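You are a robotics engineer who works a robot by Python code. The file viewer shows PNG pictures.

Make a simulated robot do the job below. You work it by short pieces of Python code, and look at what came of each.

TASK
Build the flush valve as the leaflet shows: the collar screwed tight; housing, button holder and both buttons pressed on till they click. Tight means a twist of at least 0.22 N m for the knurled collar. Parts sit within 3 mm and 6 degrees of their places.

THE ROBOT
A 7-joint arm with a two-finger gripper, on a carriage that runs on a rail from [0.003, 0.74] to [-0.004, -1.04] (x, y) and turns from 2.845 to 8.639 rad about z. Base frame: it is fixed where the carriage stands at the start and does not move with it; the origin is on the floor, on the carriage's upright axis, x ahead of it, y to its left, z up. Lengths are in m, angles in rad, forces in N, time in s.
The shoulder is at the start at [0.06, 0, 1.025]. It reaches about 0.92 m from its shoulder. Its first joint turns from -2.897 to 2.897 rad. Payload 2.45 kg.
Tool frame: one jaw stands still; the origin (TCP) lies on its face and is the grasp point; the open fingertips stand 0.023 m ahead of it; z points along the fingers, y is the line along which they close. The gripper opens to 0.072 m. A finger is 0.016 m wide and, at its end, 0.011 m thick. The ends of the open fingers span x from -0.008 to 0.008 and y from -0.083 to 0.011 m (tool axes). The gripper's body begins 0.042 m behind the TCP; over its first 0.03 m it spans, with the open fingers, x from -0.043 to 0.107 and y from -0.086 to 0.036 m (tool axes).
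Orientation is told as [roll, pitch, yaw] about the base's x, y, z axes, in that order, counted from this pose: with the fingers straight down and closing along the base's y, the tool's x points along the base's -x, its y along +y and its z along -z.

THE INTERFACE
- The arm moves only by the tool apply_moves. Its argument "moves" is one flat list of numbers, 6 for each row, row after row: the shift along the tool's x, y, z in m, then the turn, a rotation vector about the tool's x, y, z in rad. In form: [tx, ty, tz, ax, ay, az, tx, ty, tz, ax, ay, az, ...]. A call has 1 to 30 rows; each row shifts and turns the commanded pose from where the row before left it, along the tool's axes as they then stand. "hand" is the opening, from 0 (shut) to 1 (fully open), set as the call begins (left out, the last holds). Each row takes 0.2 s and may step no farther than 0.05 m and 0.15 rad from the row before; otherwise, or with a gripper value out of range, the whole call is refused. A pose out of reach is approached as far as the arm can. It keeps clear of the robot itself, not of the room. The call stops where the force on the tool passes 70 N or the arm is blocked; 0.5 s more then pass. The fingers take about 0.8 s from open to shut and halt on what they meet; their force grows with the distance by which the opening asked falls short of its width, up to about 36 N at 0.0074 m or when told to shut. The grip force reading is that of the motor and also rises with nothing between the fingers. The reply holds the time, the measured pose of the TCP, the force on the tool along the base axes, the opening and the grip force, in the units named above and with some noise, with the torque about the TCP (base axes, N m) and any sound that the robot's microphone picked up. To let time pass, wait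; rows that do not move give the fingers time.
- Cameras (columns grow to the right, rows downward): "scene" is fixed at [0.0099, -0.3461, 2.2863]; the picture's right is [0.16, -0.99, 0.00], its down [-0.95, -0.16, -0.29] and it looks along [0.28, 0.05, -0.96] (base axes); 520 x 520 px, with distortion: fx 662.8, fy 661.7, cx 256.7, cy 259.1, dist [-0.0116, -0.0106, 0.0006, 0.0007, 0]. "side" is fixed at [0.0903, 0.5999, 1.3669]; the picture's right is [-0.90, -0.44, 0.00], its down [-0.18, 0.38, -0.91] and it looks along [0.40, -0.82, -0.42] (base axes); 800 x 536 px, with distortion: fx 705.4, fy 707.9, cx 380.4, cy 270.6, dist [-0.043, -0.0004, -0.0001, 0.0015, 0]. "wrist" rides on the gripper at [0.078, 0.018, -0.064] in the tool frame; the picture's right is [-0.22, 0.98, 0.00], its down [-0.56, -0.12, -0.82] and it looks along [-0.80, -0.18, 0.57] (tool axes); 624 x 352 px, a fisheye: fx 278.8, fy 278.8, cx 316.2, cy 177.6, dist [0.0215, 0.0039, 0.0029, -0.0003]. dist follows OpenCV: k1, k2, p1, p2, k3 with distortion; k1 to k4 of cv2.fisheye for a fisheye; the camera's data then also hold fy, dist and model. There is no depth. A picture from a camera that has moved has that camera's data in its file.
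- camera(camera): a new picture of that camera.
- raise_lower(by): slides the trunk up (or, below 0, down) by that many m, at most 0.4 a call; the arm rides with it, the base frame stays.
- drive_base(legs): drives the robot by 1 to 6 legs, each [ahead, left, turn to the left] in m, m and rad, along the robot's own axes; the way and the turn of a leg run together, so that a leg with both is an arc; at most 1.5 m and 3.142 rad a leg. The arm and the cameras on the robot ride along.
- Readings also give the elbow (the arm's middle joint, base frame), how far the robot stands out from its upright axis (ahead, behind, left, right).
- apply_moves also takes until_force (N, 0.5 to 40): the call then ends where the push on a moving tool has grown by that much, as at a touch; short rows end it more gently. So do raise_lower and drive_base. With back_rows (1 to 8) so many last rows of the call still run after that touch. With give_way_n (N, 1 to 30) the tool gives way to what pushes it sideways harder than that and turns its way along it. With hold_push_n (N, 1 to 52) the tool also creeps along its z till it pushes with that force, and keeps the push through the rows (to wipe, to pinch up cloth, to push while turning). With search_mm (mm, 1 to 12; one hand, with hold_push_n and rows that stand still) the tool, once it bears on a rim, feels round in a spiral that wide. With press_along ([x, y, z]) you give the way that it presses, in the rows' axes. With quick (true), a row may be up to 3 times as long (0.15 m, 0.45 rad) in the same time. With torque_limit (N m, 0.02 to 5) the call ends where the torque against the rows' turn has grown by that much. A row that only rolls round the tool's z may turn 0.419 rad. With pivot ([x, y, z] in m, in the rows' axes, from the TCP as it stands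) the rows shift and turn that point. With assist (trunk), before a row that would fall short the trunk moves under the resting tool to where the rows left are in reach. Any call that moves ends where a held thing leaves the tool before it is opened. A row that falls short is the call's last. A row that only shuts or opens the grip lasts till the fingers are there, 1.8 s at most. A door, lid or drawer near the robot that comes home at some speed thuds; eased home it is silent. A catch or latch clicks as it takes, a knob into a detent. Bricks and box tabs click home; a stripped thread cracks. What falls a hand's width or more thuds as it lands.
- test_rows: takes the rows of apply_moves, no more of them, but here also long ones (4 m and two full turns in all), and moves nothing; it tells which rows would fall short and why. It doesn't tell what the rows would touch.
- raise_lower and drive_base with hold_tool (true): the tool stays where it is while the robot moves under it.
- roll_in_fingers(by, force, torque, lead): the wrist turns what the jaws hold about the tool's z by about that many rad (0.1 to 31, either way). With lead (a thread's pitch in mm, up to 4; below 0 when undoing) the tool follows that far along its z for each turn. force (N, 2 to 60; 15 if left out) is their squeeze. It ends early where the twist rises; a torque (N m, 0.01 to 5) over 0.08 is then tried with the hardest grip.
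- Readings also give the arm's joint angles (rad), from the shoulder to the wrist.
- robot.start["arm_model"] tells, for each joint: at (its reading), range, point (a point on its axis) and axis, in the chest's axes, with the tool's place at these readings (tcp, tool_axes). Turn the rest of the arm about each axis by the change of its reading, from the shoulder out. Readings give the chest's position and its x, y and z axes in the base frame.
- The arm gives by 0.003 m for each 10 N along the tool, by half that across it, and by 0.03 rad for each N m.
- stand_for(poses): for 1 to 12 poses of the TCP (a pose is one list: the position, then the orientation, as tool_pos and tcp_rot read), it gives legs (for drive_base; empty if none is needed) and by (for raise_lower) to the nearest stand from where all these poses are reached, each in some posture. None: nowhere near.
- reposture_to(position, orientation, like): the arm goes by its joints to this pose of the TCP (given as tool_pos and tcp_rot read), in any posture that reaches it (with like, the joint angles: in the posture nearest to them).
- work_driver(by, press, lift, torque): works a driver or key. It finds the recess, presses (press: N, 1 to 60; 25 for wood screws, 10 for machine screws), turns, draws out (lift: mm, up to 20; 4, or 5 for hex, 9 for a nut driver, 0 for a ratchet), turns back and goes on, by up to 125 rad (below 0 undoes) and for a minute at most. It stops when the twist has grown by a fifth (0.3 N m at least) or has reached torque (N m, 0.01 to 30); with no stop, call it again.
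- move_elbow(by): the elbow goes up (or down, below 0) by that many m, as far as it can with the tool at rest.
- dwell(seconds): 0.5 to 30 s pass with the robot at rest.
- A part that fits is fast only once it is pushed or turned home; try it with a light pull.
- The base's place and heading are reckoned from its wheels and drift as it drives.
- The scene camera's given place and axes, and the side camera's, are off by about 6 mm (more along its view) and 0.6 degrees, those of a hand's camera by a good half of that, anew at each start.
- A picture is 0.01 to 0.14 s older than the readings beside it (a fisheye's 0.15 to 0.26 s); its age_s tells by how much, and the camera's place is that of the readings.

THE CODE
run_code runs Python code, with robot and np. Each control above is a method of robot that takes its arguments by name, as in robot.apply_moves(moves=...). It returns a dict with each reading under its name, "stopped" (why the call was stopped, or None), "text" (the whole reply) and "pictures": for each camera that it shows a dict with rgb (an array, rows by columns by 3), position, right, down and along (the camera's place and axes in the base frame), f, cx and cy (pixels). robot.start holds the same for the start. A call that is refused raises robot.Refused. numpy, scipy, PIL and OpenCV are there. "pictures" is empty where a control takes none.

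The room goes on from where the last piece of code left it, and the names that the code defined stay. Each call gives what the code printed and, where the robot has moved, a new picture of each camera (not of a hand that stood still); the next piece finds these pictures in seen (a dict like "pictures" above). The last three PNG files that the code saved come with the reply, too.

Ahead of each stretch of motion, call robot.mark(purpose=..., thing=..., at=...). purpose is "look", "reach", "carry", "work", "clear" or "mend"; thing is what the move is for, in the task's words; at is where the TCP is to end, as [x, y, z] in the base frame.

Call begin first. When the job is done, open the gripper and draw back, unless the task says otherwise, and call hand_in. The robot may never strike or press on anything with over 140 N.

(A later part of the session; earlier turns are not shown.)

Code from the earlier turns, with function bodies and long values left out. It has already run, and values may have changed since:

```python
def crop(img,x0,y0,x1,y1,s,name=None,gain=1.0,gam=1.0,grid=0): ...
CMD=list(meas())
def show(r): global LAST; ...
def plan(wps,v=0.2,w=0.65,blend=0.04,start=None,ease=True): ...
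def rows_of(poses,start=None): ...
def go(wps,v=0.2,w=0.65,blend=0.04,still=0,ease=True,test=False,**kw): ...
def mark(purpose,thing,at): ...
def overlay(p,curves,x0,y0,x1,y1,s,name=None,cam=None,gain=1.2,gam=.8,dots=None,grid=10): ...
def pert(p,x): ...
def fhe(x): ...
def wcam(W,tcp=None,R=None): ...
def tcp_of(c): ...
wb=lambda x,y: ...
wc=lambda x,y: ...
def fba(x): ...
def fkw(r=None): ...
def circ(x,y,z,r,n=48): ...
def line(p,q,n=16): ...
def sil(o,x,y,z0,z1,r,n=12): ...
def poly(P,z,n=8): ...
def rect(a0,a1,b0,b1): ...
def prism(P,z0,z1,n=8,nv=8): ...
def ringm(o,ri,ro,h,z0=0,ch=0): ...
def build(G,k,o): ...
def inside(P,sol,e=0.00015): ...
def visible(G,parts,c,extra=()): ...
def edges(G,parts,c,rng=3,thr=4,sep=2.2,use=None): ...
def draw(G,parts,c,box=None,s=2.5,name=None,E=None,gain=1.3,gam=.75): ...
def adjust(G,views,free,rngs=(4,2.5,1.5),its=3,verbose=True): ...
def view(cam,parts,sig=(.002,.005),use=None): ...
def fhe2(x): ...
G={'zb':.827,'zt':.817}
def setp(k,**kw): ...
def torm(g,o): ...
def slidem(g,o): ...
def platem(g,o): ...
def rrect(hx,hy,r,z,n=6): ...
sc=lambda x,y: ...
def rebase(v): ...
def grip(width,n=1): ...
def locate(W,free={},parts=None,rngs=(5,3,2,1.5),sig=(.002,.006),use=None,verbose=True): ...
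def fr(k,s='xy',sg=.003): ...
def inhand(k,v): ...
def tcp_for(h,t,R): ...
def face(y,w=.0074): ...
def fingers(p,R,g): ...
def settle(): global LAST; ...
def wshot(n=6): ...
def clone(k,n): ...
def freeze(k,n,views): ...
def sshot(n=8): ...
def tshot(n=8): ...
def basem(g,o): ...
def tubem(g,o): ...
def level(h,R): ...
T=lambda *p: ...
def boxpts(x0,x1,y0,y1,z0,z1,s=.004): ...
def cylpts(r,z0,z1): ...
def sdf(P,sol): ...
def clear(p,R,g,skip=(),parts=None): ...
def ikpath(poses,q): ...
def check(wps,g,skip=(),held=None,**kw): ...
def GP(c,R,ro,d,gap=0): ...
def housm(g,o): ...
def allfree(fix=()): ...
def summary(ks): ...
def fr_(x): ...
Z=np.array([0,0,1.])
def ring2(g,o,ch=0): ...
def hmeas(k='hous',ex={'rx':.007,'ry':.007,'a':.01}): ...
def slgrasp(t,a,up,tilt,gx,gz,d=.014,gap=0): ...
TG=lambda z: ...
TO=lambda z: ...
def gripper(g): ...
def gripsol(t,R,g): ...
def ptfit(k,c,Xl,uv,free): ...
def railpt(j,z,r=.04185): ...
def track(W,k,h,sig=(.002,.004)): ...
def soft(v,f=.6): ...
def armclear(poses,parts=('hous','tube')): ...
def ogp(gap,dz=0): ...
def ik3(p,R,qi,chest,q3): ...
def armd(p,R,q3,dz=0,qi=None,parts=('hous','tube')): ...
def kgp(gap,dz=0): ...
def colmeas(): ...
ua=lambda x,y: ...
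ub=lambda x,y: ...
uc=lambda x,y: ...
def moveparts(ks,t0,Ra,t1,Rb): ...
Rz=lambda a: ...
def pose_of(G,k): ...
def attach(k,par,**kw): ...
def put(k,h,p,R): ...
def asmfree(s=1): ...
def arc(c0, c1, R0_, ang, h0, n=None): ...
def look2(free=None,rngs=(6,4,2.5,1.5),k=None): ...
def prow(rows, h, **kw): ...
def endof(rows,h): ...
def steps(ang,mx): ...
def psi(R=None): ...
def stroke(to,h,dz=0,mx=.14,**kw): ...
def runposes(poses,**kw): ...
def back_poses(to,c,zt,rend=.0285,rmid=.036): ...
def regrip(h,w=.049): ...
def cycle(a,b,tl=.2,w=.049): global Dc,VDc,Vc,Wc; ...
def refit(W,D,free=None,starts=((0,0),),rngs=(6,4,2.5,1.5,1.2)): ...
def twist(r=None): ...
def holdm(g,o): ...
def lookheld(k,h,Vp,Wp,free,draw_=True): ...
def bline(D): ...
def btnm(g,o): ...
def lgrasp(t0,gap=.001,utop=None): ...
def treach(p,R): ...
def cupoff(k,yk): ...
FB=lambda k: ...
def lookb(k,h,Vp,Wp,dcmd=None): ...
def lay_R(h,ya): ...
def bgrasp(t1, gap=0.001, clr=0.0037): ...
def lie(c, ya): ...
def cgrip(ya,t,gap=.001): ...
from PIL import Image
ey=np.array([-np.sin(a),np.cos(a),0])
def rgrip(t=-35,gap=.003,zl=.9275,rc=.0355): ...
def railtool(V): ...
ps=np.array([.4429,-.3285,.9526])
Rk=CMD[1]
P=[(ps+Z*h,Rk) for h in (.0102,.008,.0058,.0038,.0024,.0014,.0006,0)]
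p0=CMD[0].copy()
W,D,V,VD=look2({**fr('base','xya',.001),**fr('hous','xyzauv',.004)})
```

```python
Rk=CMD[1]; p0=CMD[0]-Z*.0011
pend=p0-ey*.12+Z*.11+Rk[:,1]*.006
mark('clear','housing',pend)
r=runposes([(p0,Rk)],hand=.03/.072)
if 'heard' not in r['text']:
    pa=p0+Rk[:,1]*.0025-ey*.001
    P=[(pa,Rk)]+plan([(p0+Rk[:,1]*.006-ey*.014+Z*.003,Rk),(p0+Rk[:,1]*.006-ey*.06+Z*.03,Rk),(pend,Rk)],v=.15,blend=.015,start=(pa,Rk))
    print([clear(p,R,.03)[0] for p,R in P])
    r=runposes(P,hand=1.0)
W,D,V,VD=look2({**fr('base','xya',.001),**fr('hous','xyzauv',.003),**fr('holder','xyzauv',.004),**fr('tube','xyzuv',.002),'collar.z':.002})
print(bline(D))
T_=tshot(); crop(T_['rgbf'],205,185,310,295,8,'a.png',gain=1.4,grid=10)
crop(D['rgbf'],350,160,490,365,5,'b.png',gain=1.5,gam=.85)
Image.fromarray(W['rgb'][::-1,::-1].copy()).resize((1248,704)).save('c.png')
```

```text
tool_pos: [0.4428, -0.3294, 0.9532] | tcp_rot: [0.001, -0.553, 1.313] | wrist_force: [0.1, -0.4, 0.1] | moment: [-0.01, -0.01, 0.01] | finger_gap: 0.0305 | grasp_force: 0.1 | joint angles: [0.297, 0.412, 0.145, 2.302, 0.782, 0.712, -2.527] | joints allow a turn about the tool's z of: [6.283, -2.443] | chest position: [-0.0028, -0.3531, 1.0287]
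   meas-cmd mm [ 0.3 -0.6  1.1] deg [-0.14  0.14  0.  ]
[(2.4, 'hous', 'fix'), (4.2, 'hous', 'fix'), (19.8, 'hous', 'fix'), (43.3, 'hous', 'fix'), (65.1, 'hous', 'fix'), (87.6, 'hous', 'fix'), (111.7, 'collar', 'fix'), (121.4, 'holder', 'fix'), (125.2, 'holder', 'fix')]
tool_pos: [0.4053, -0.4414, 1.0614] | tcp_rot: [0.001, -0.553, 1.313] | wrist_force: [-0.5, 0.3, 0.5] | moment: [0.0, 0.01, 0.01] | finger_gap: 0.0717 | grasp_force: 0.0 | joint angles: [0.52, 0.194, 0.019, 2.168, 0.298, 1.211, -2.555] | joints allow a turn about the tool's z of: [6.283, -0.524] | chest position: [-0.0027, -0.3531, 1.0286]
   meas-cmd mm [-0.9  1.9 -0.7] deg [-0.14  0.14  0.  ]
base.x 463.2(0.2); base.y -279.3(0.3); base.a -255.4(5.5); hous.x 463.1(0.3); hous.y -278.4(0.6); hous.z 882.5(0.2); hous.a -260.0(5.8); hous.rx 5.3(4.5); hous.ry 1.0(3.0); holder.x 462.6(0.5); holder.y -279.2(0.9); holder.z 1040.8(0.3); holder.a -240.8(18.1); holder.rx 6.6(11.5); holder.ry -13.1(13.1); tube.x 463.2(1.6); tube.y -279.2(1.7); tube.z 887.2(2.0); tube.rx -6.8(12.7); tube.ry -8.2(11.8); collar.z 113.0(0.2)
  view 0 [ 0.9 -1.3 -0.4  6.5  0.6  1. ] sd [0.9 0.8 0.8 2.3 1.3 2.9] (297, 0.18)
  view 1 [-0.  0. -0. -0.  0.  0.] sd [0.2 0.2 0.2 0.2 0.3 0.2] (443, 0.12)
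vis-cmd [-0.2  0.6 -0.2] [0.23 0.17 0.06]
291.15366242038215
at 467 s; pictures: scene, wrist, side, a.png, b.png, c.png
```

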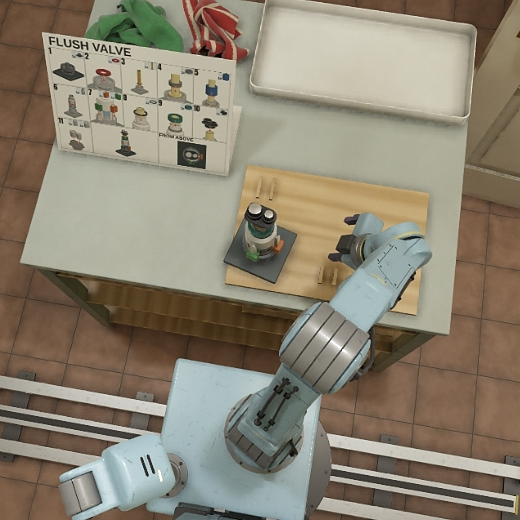

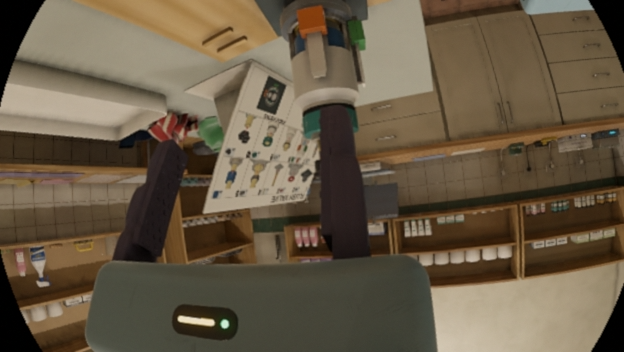

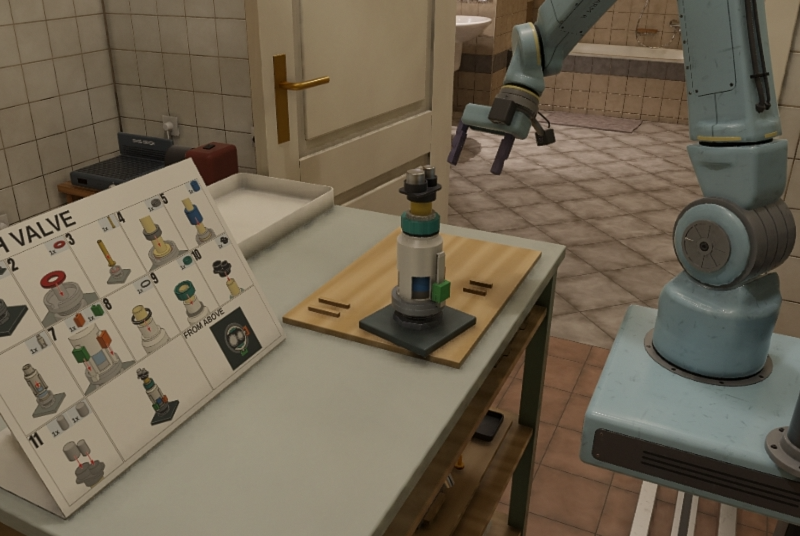

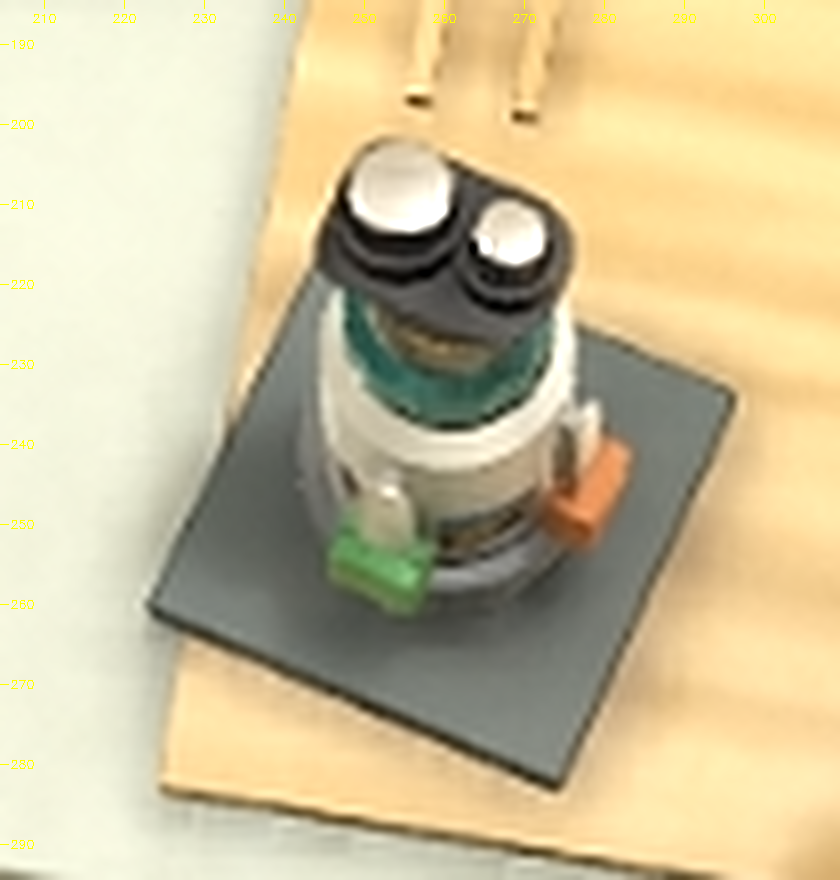

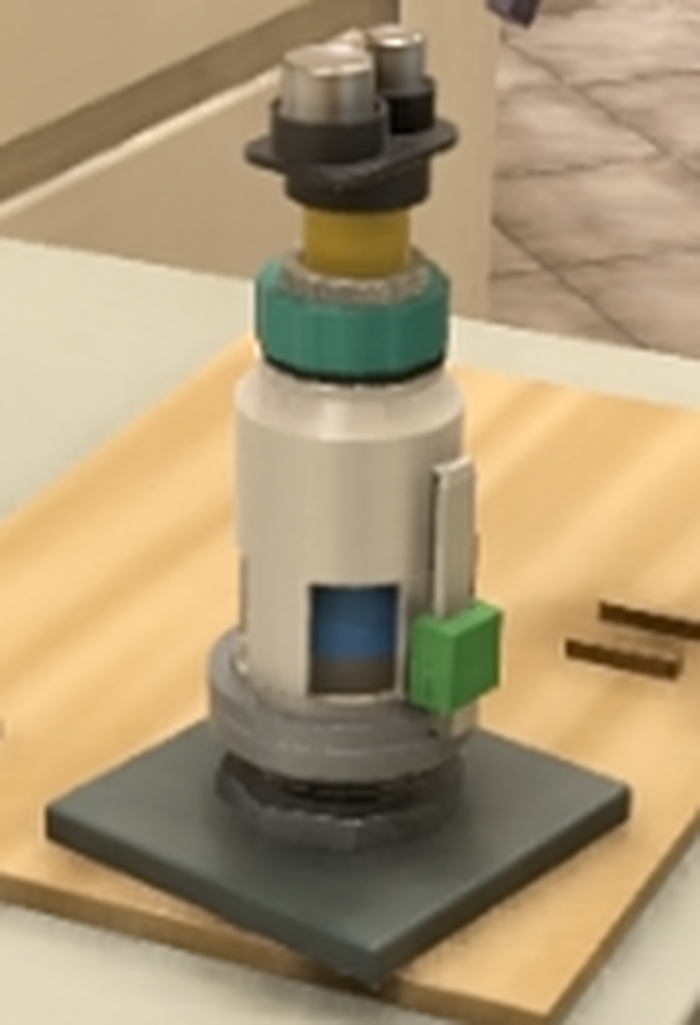

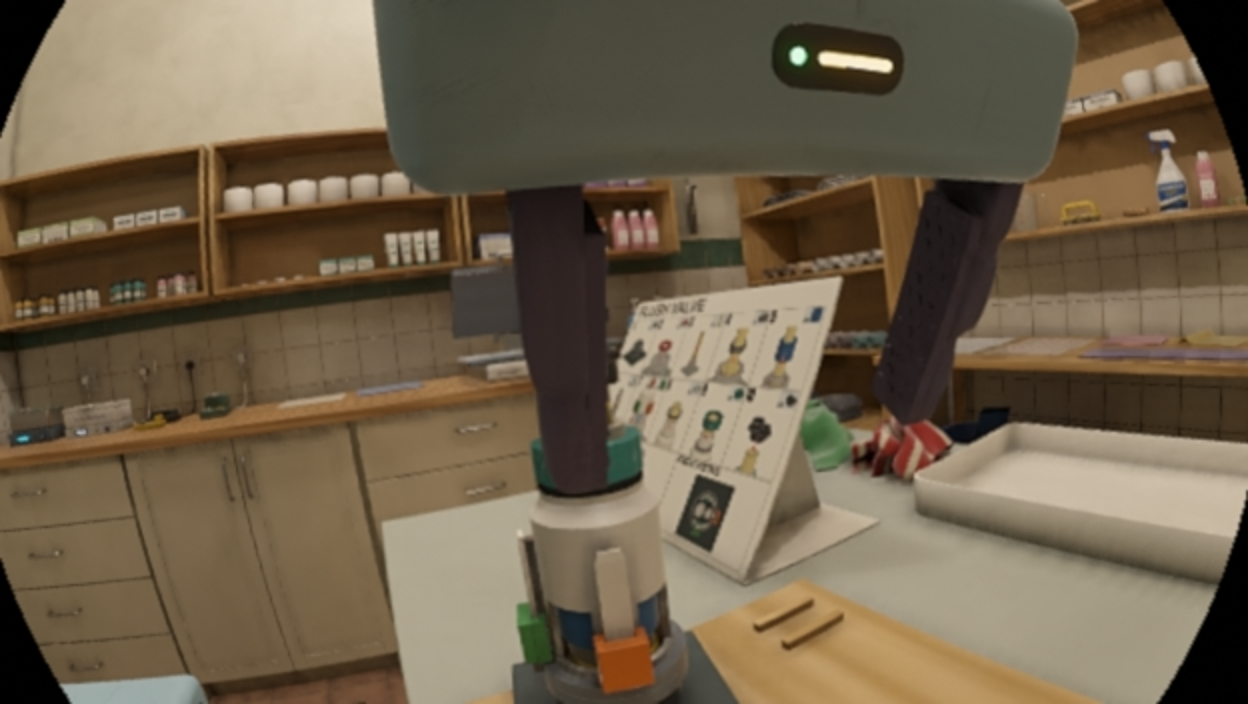

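```python
D=sshot(); crop(D['rgbf'],130,300,280,440,6,'a.png',gain=1.5)
crop(T_['rgbf'],50,75,235,180,7,'b.png',gain=1.2)
# button line against the plate's edge, from the overhead camera
draw(G,['holder','lbtn','sbtn','plate','green','orange'],T_,(205,185,310,295),8,'c.png')
print('holder-base deg',np.degrees(G['holder.a']-G['base.a']).round(1),'housing-base deg',np.degrees(G['hous.a']-G['base.a']).round(1))
print('base moved mm',round(1e3*np.hypot(G['base.x']-G['base#pre.x'],G['base.y']-G['base#pre.y']),1),np.degrees(G['base.a']-G['base#pre.a']).round(1))
```

```text
holder-base deg 0.8 housing-base deg -0.3
base moved mm 22.5 -14.4
at 467 s; pictures: a.png, b.png, c.png
```

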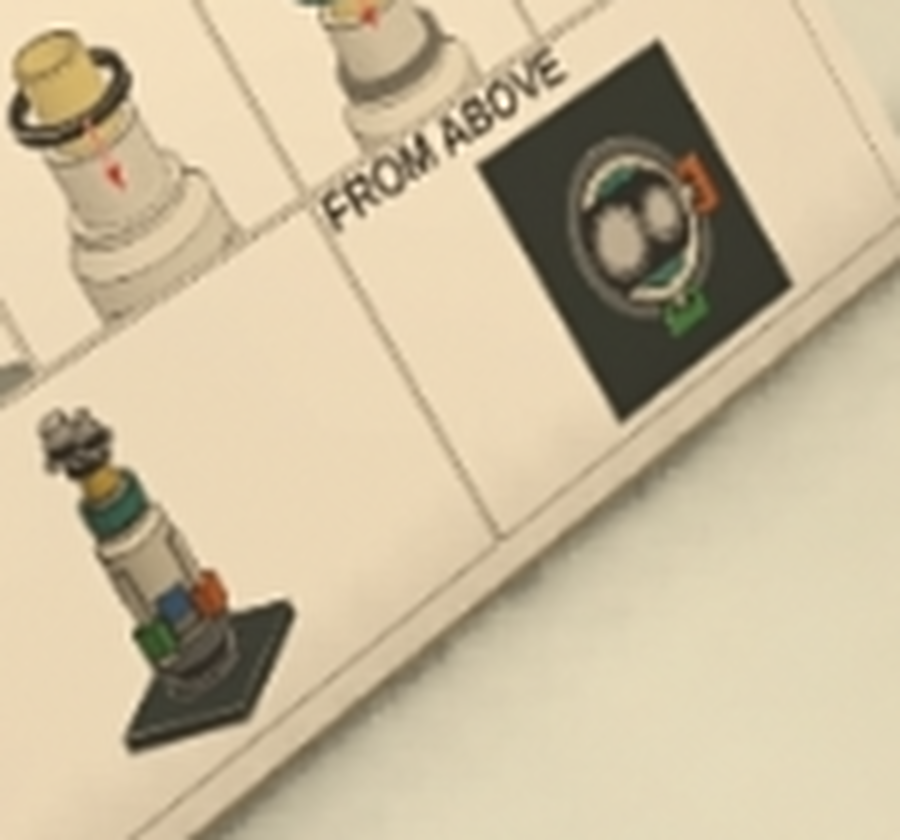

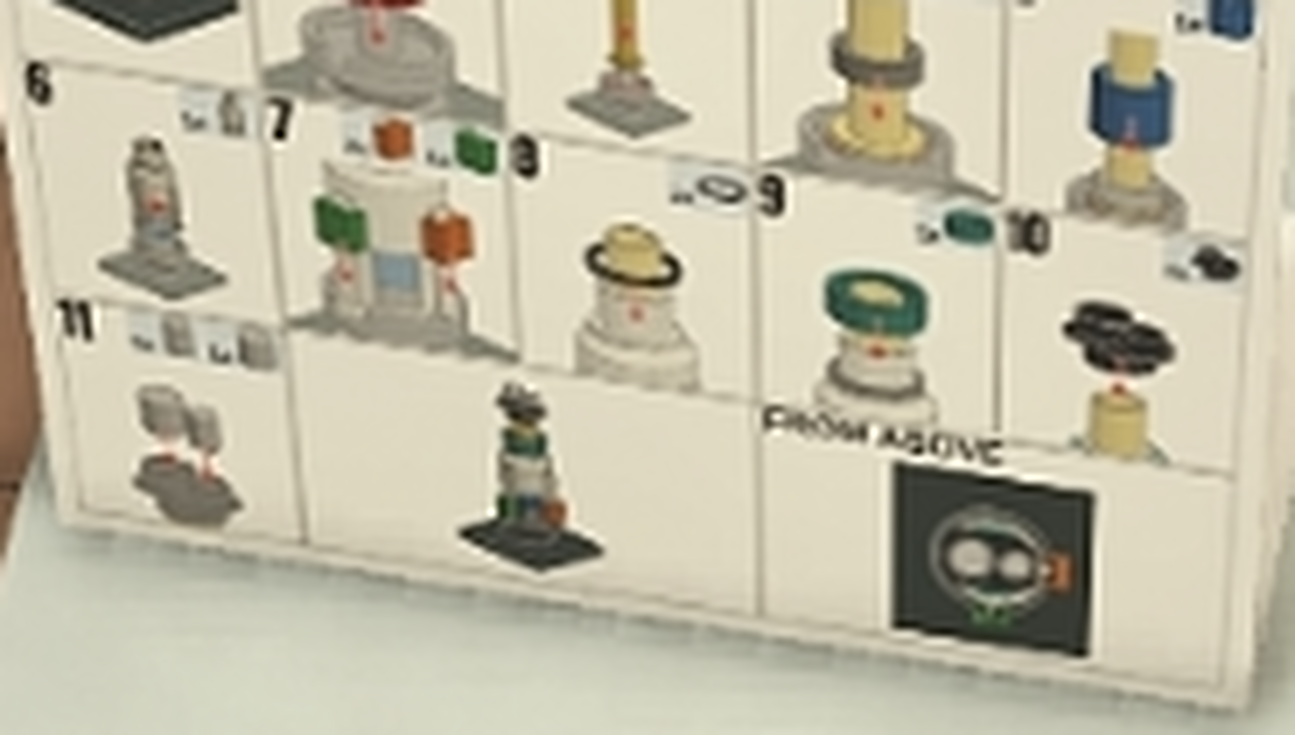

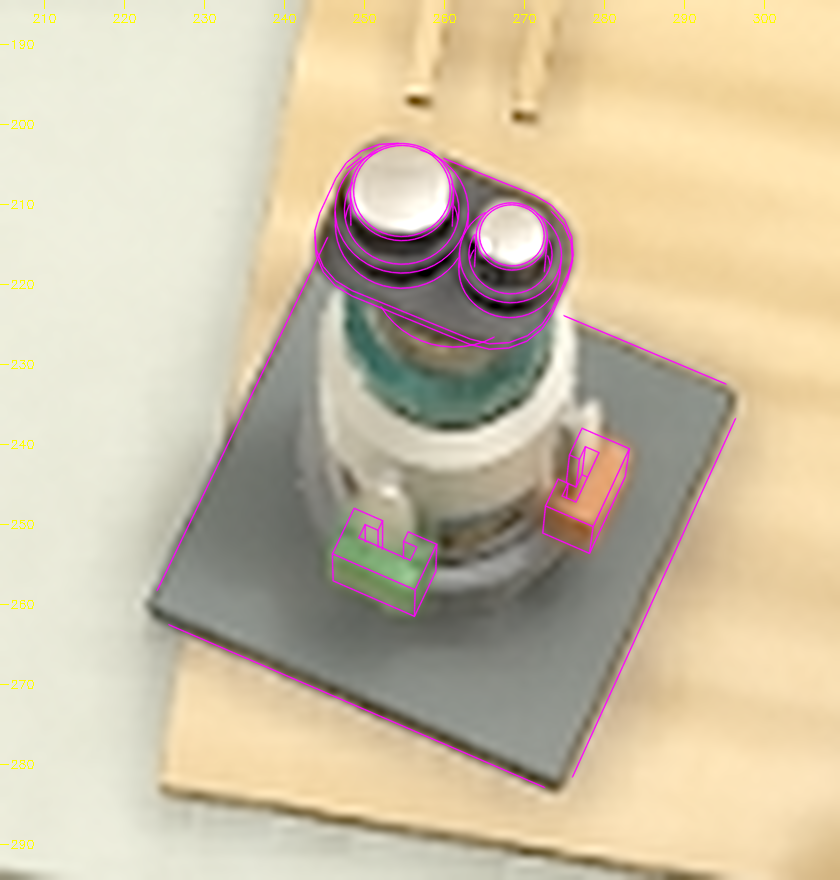

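Request:
hand_in()

```text
Handed in.
```

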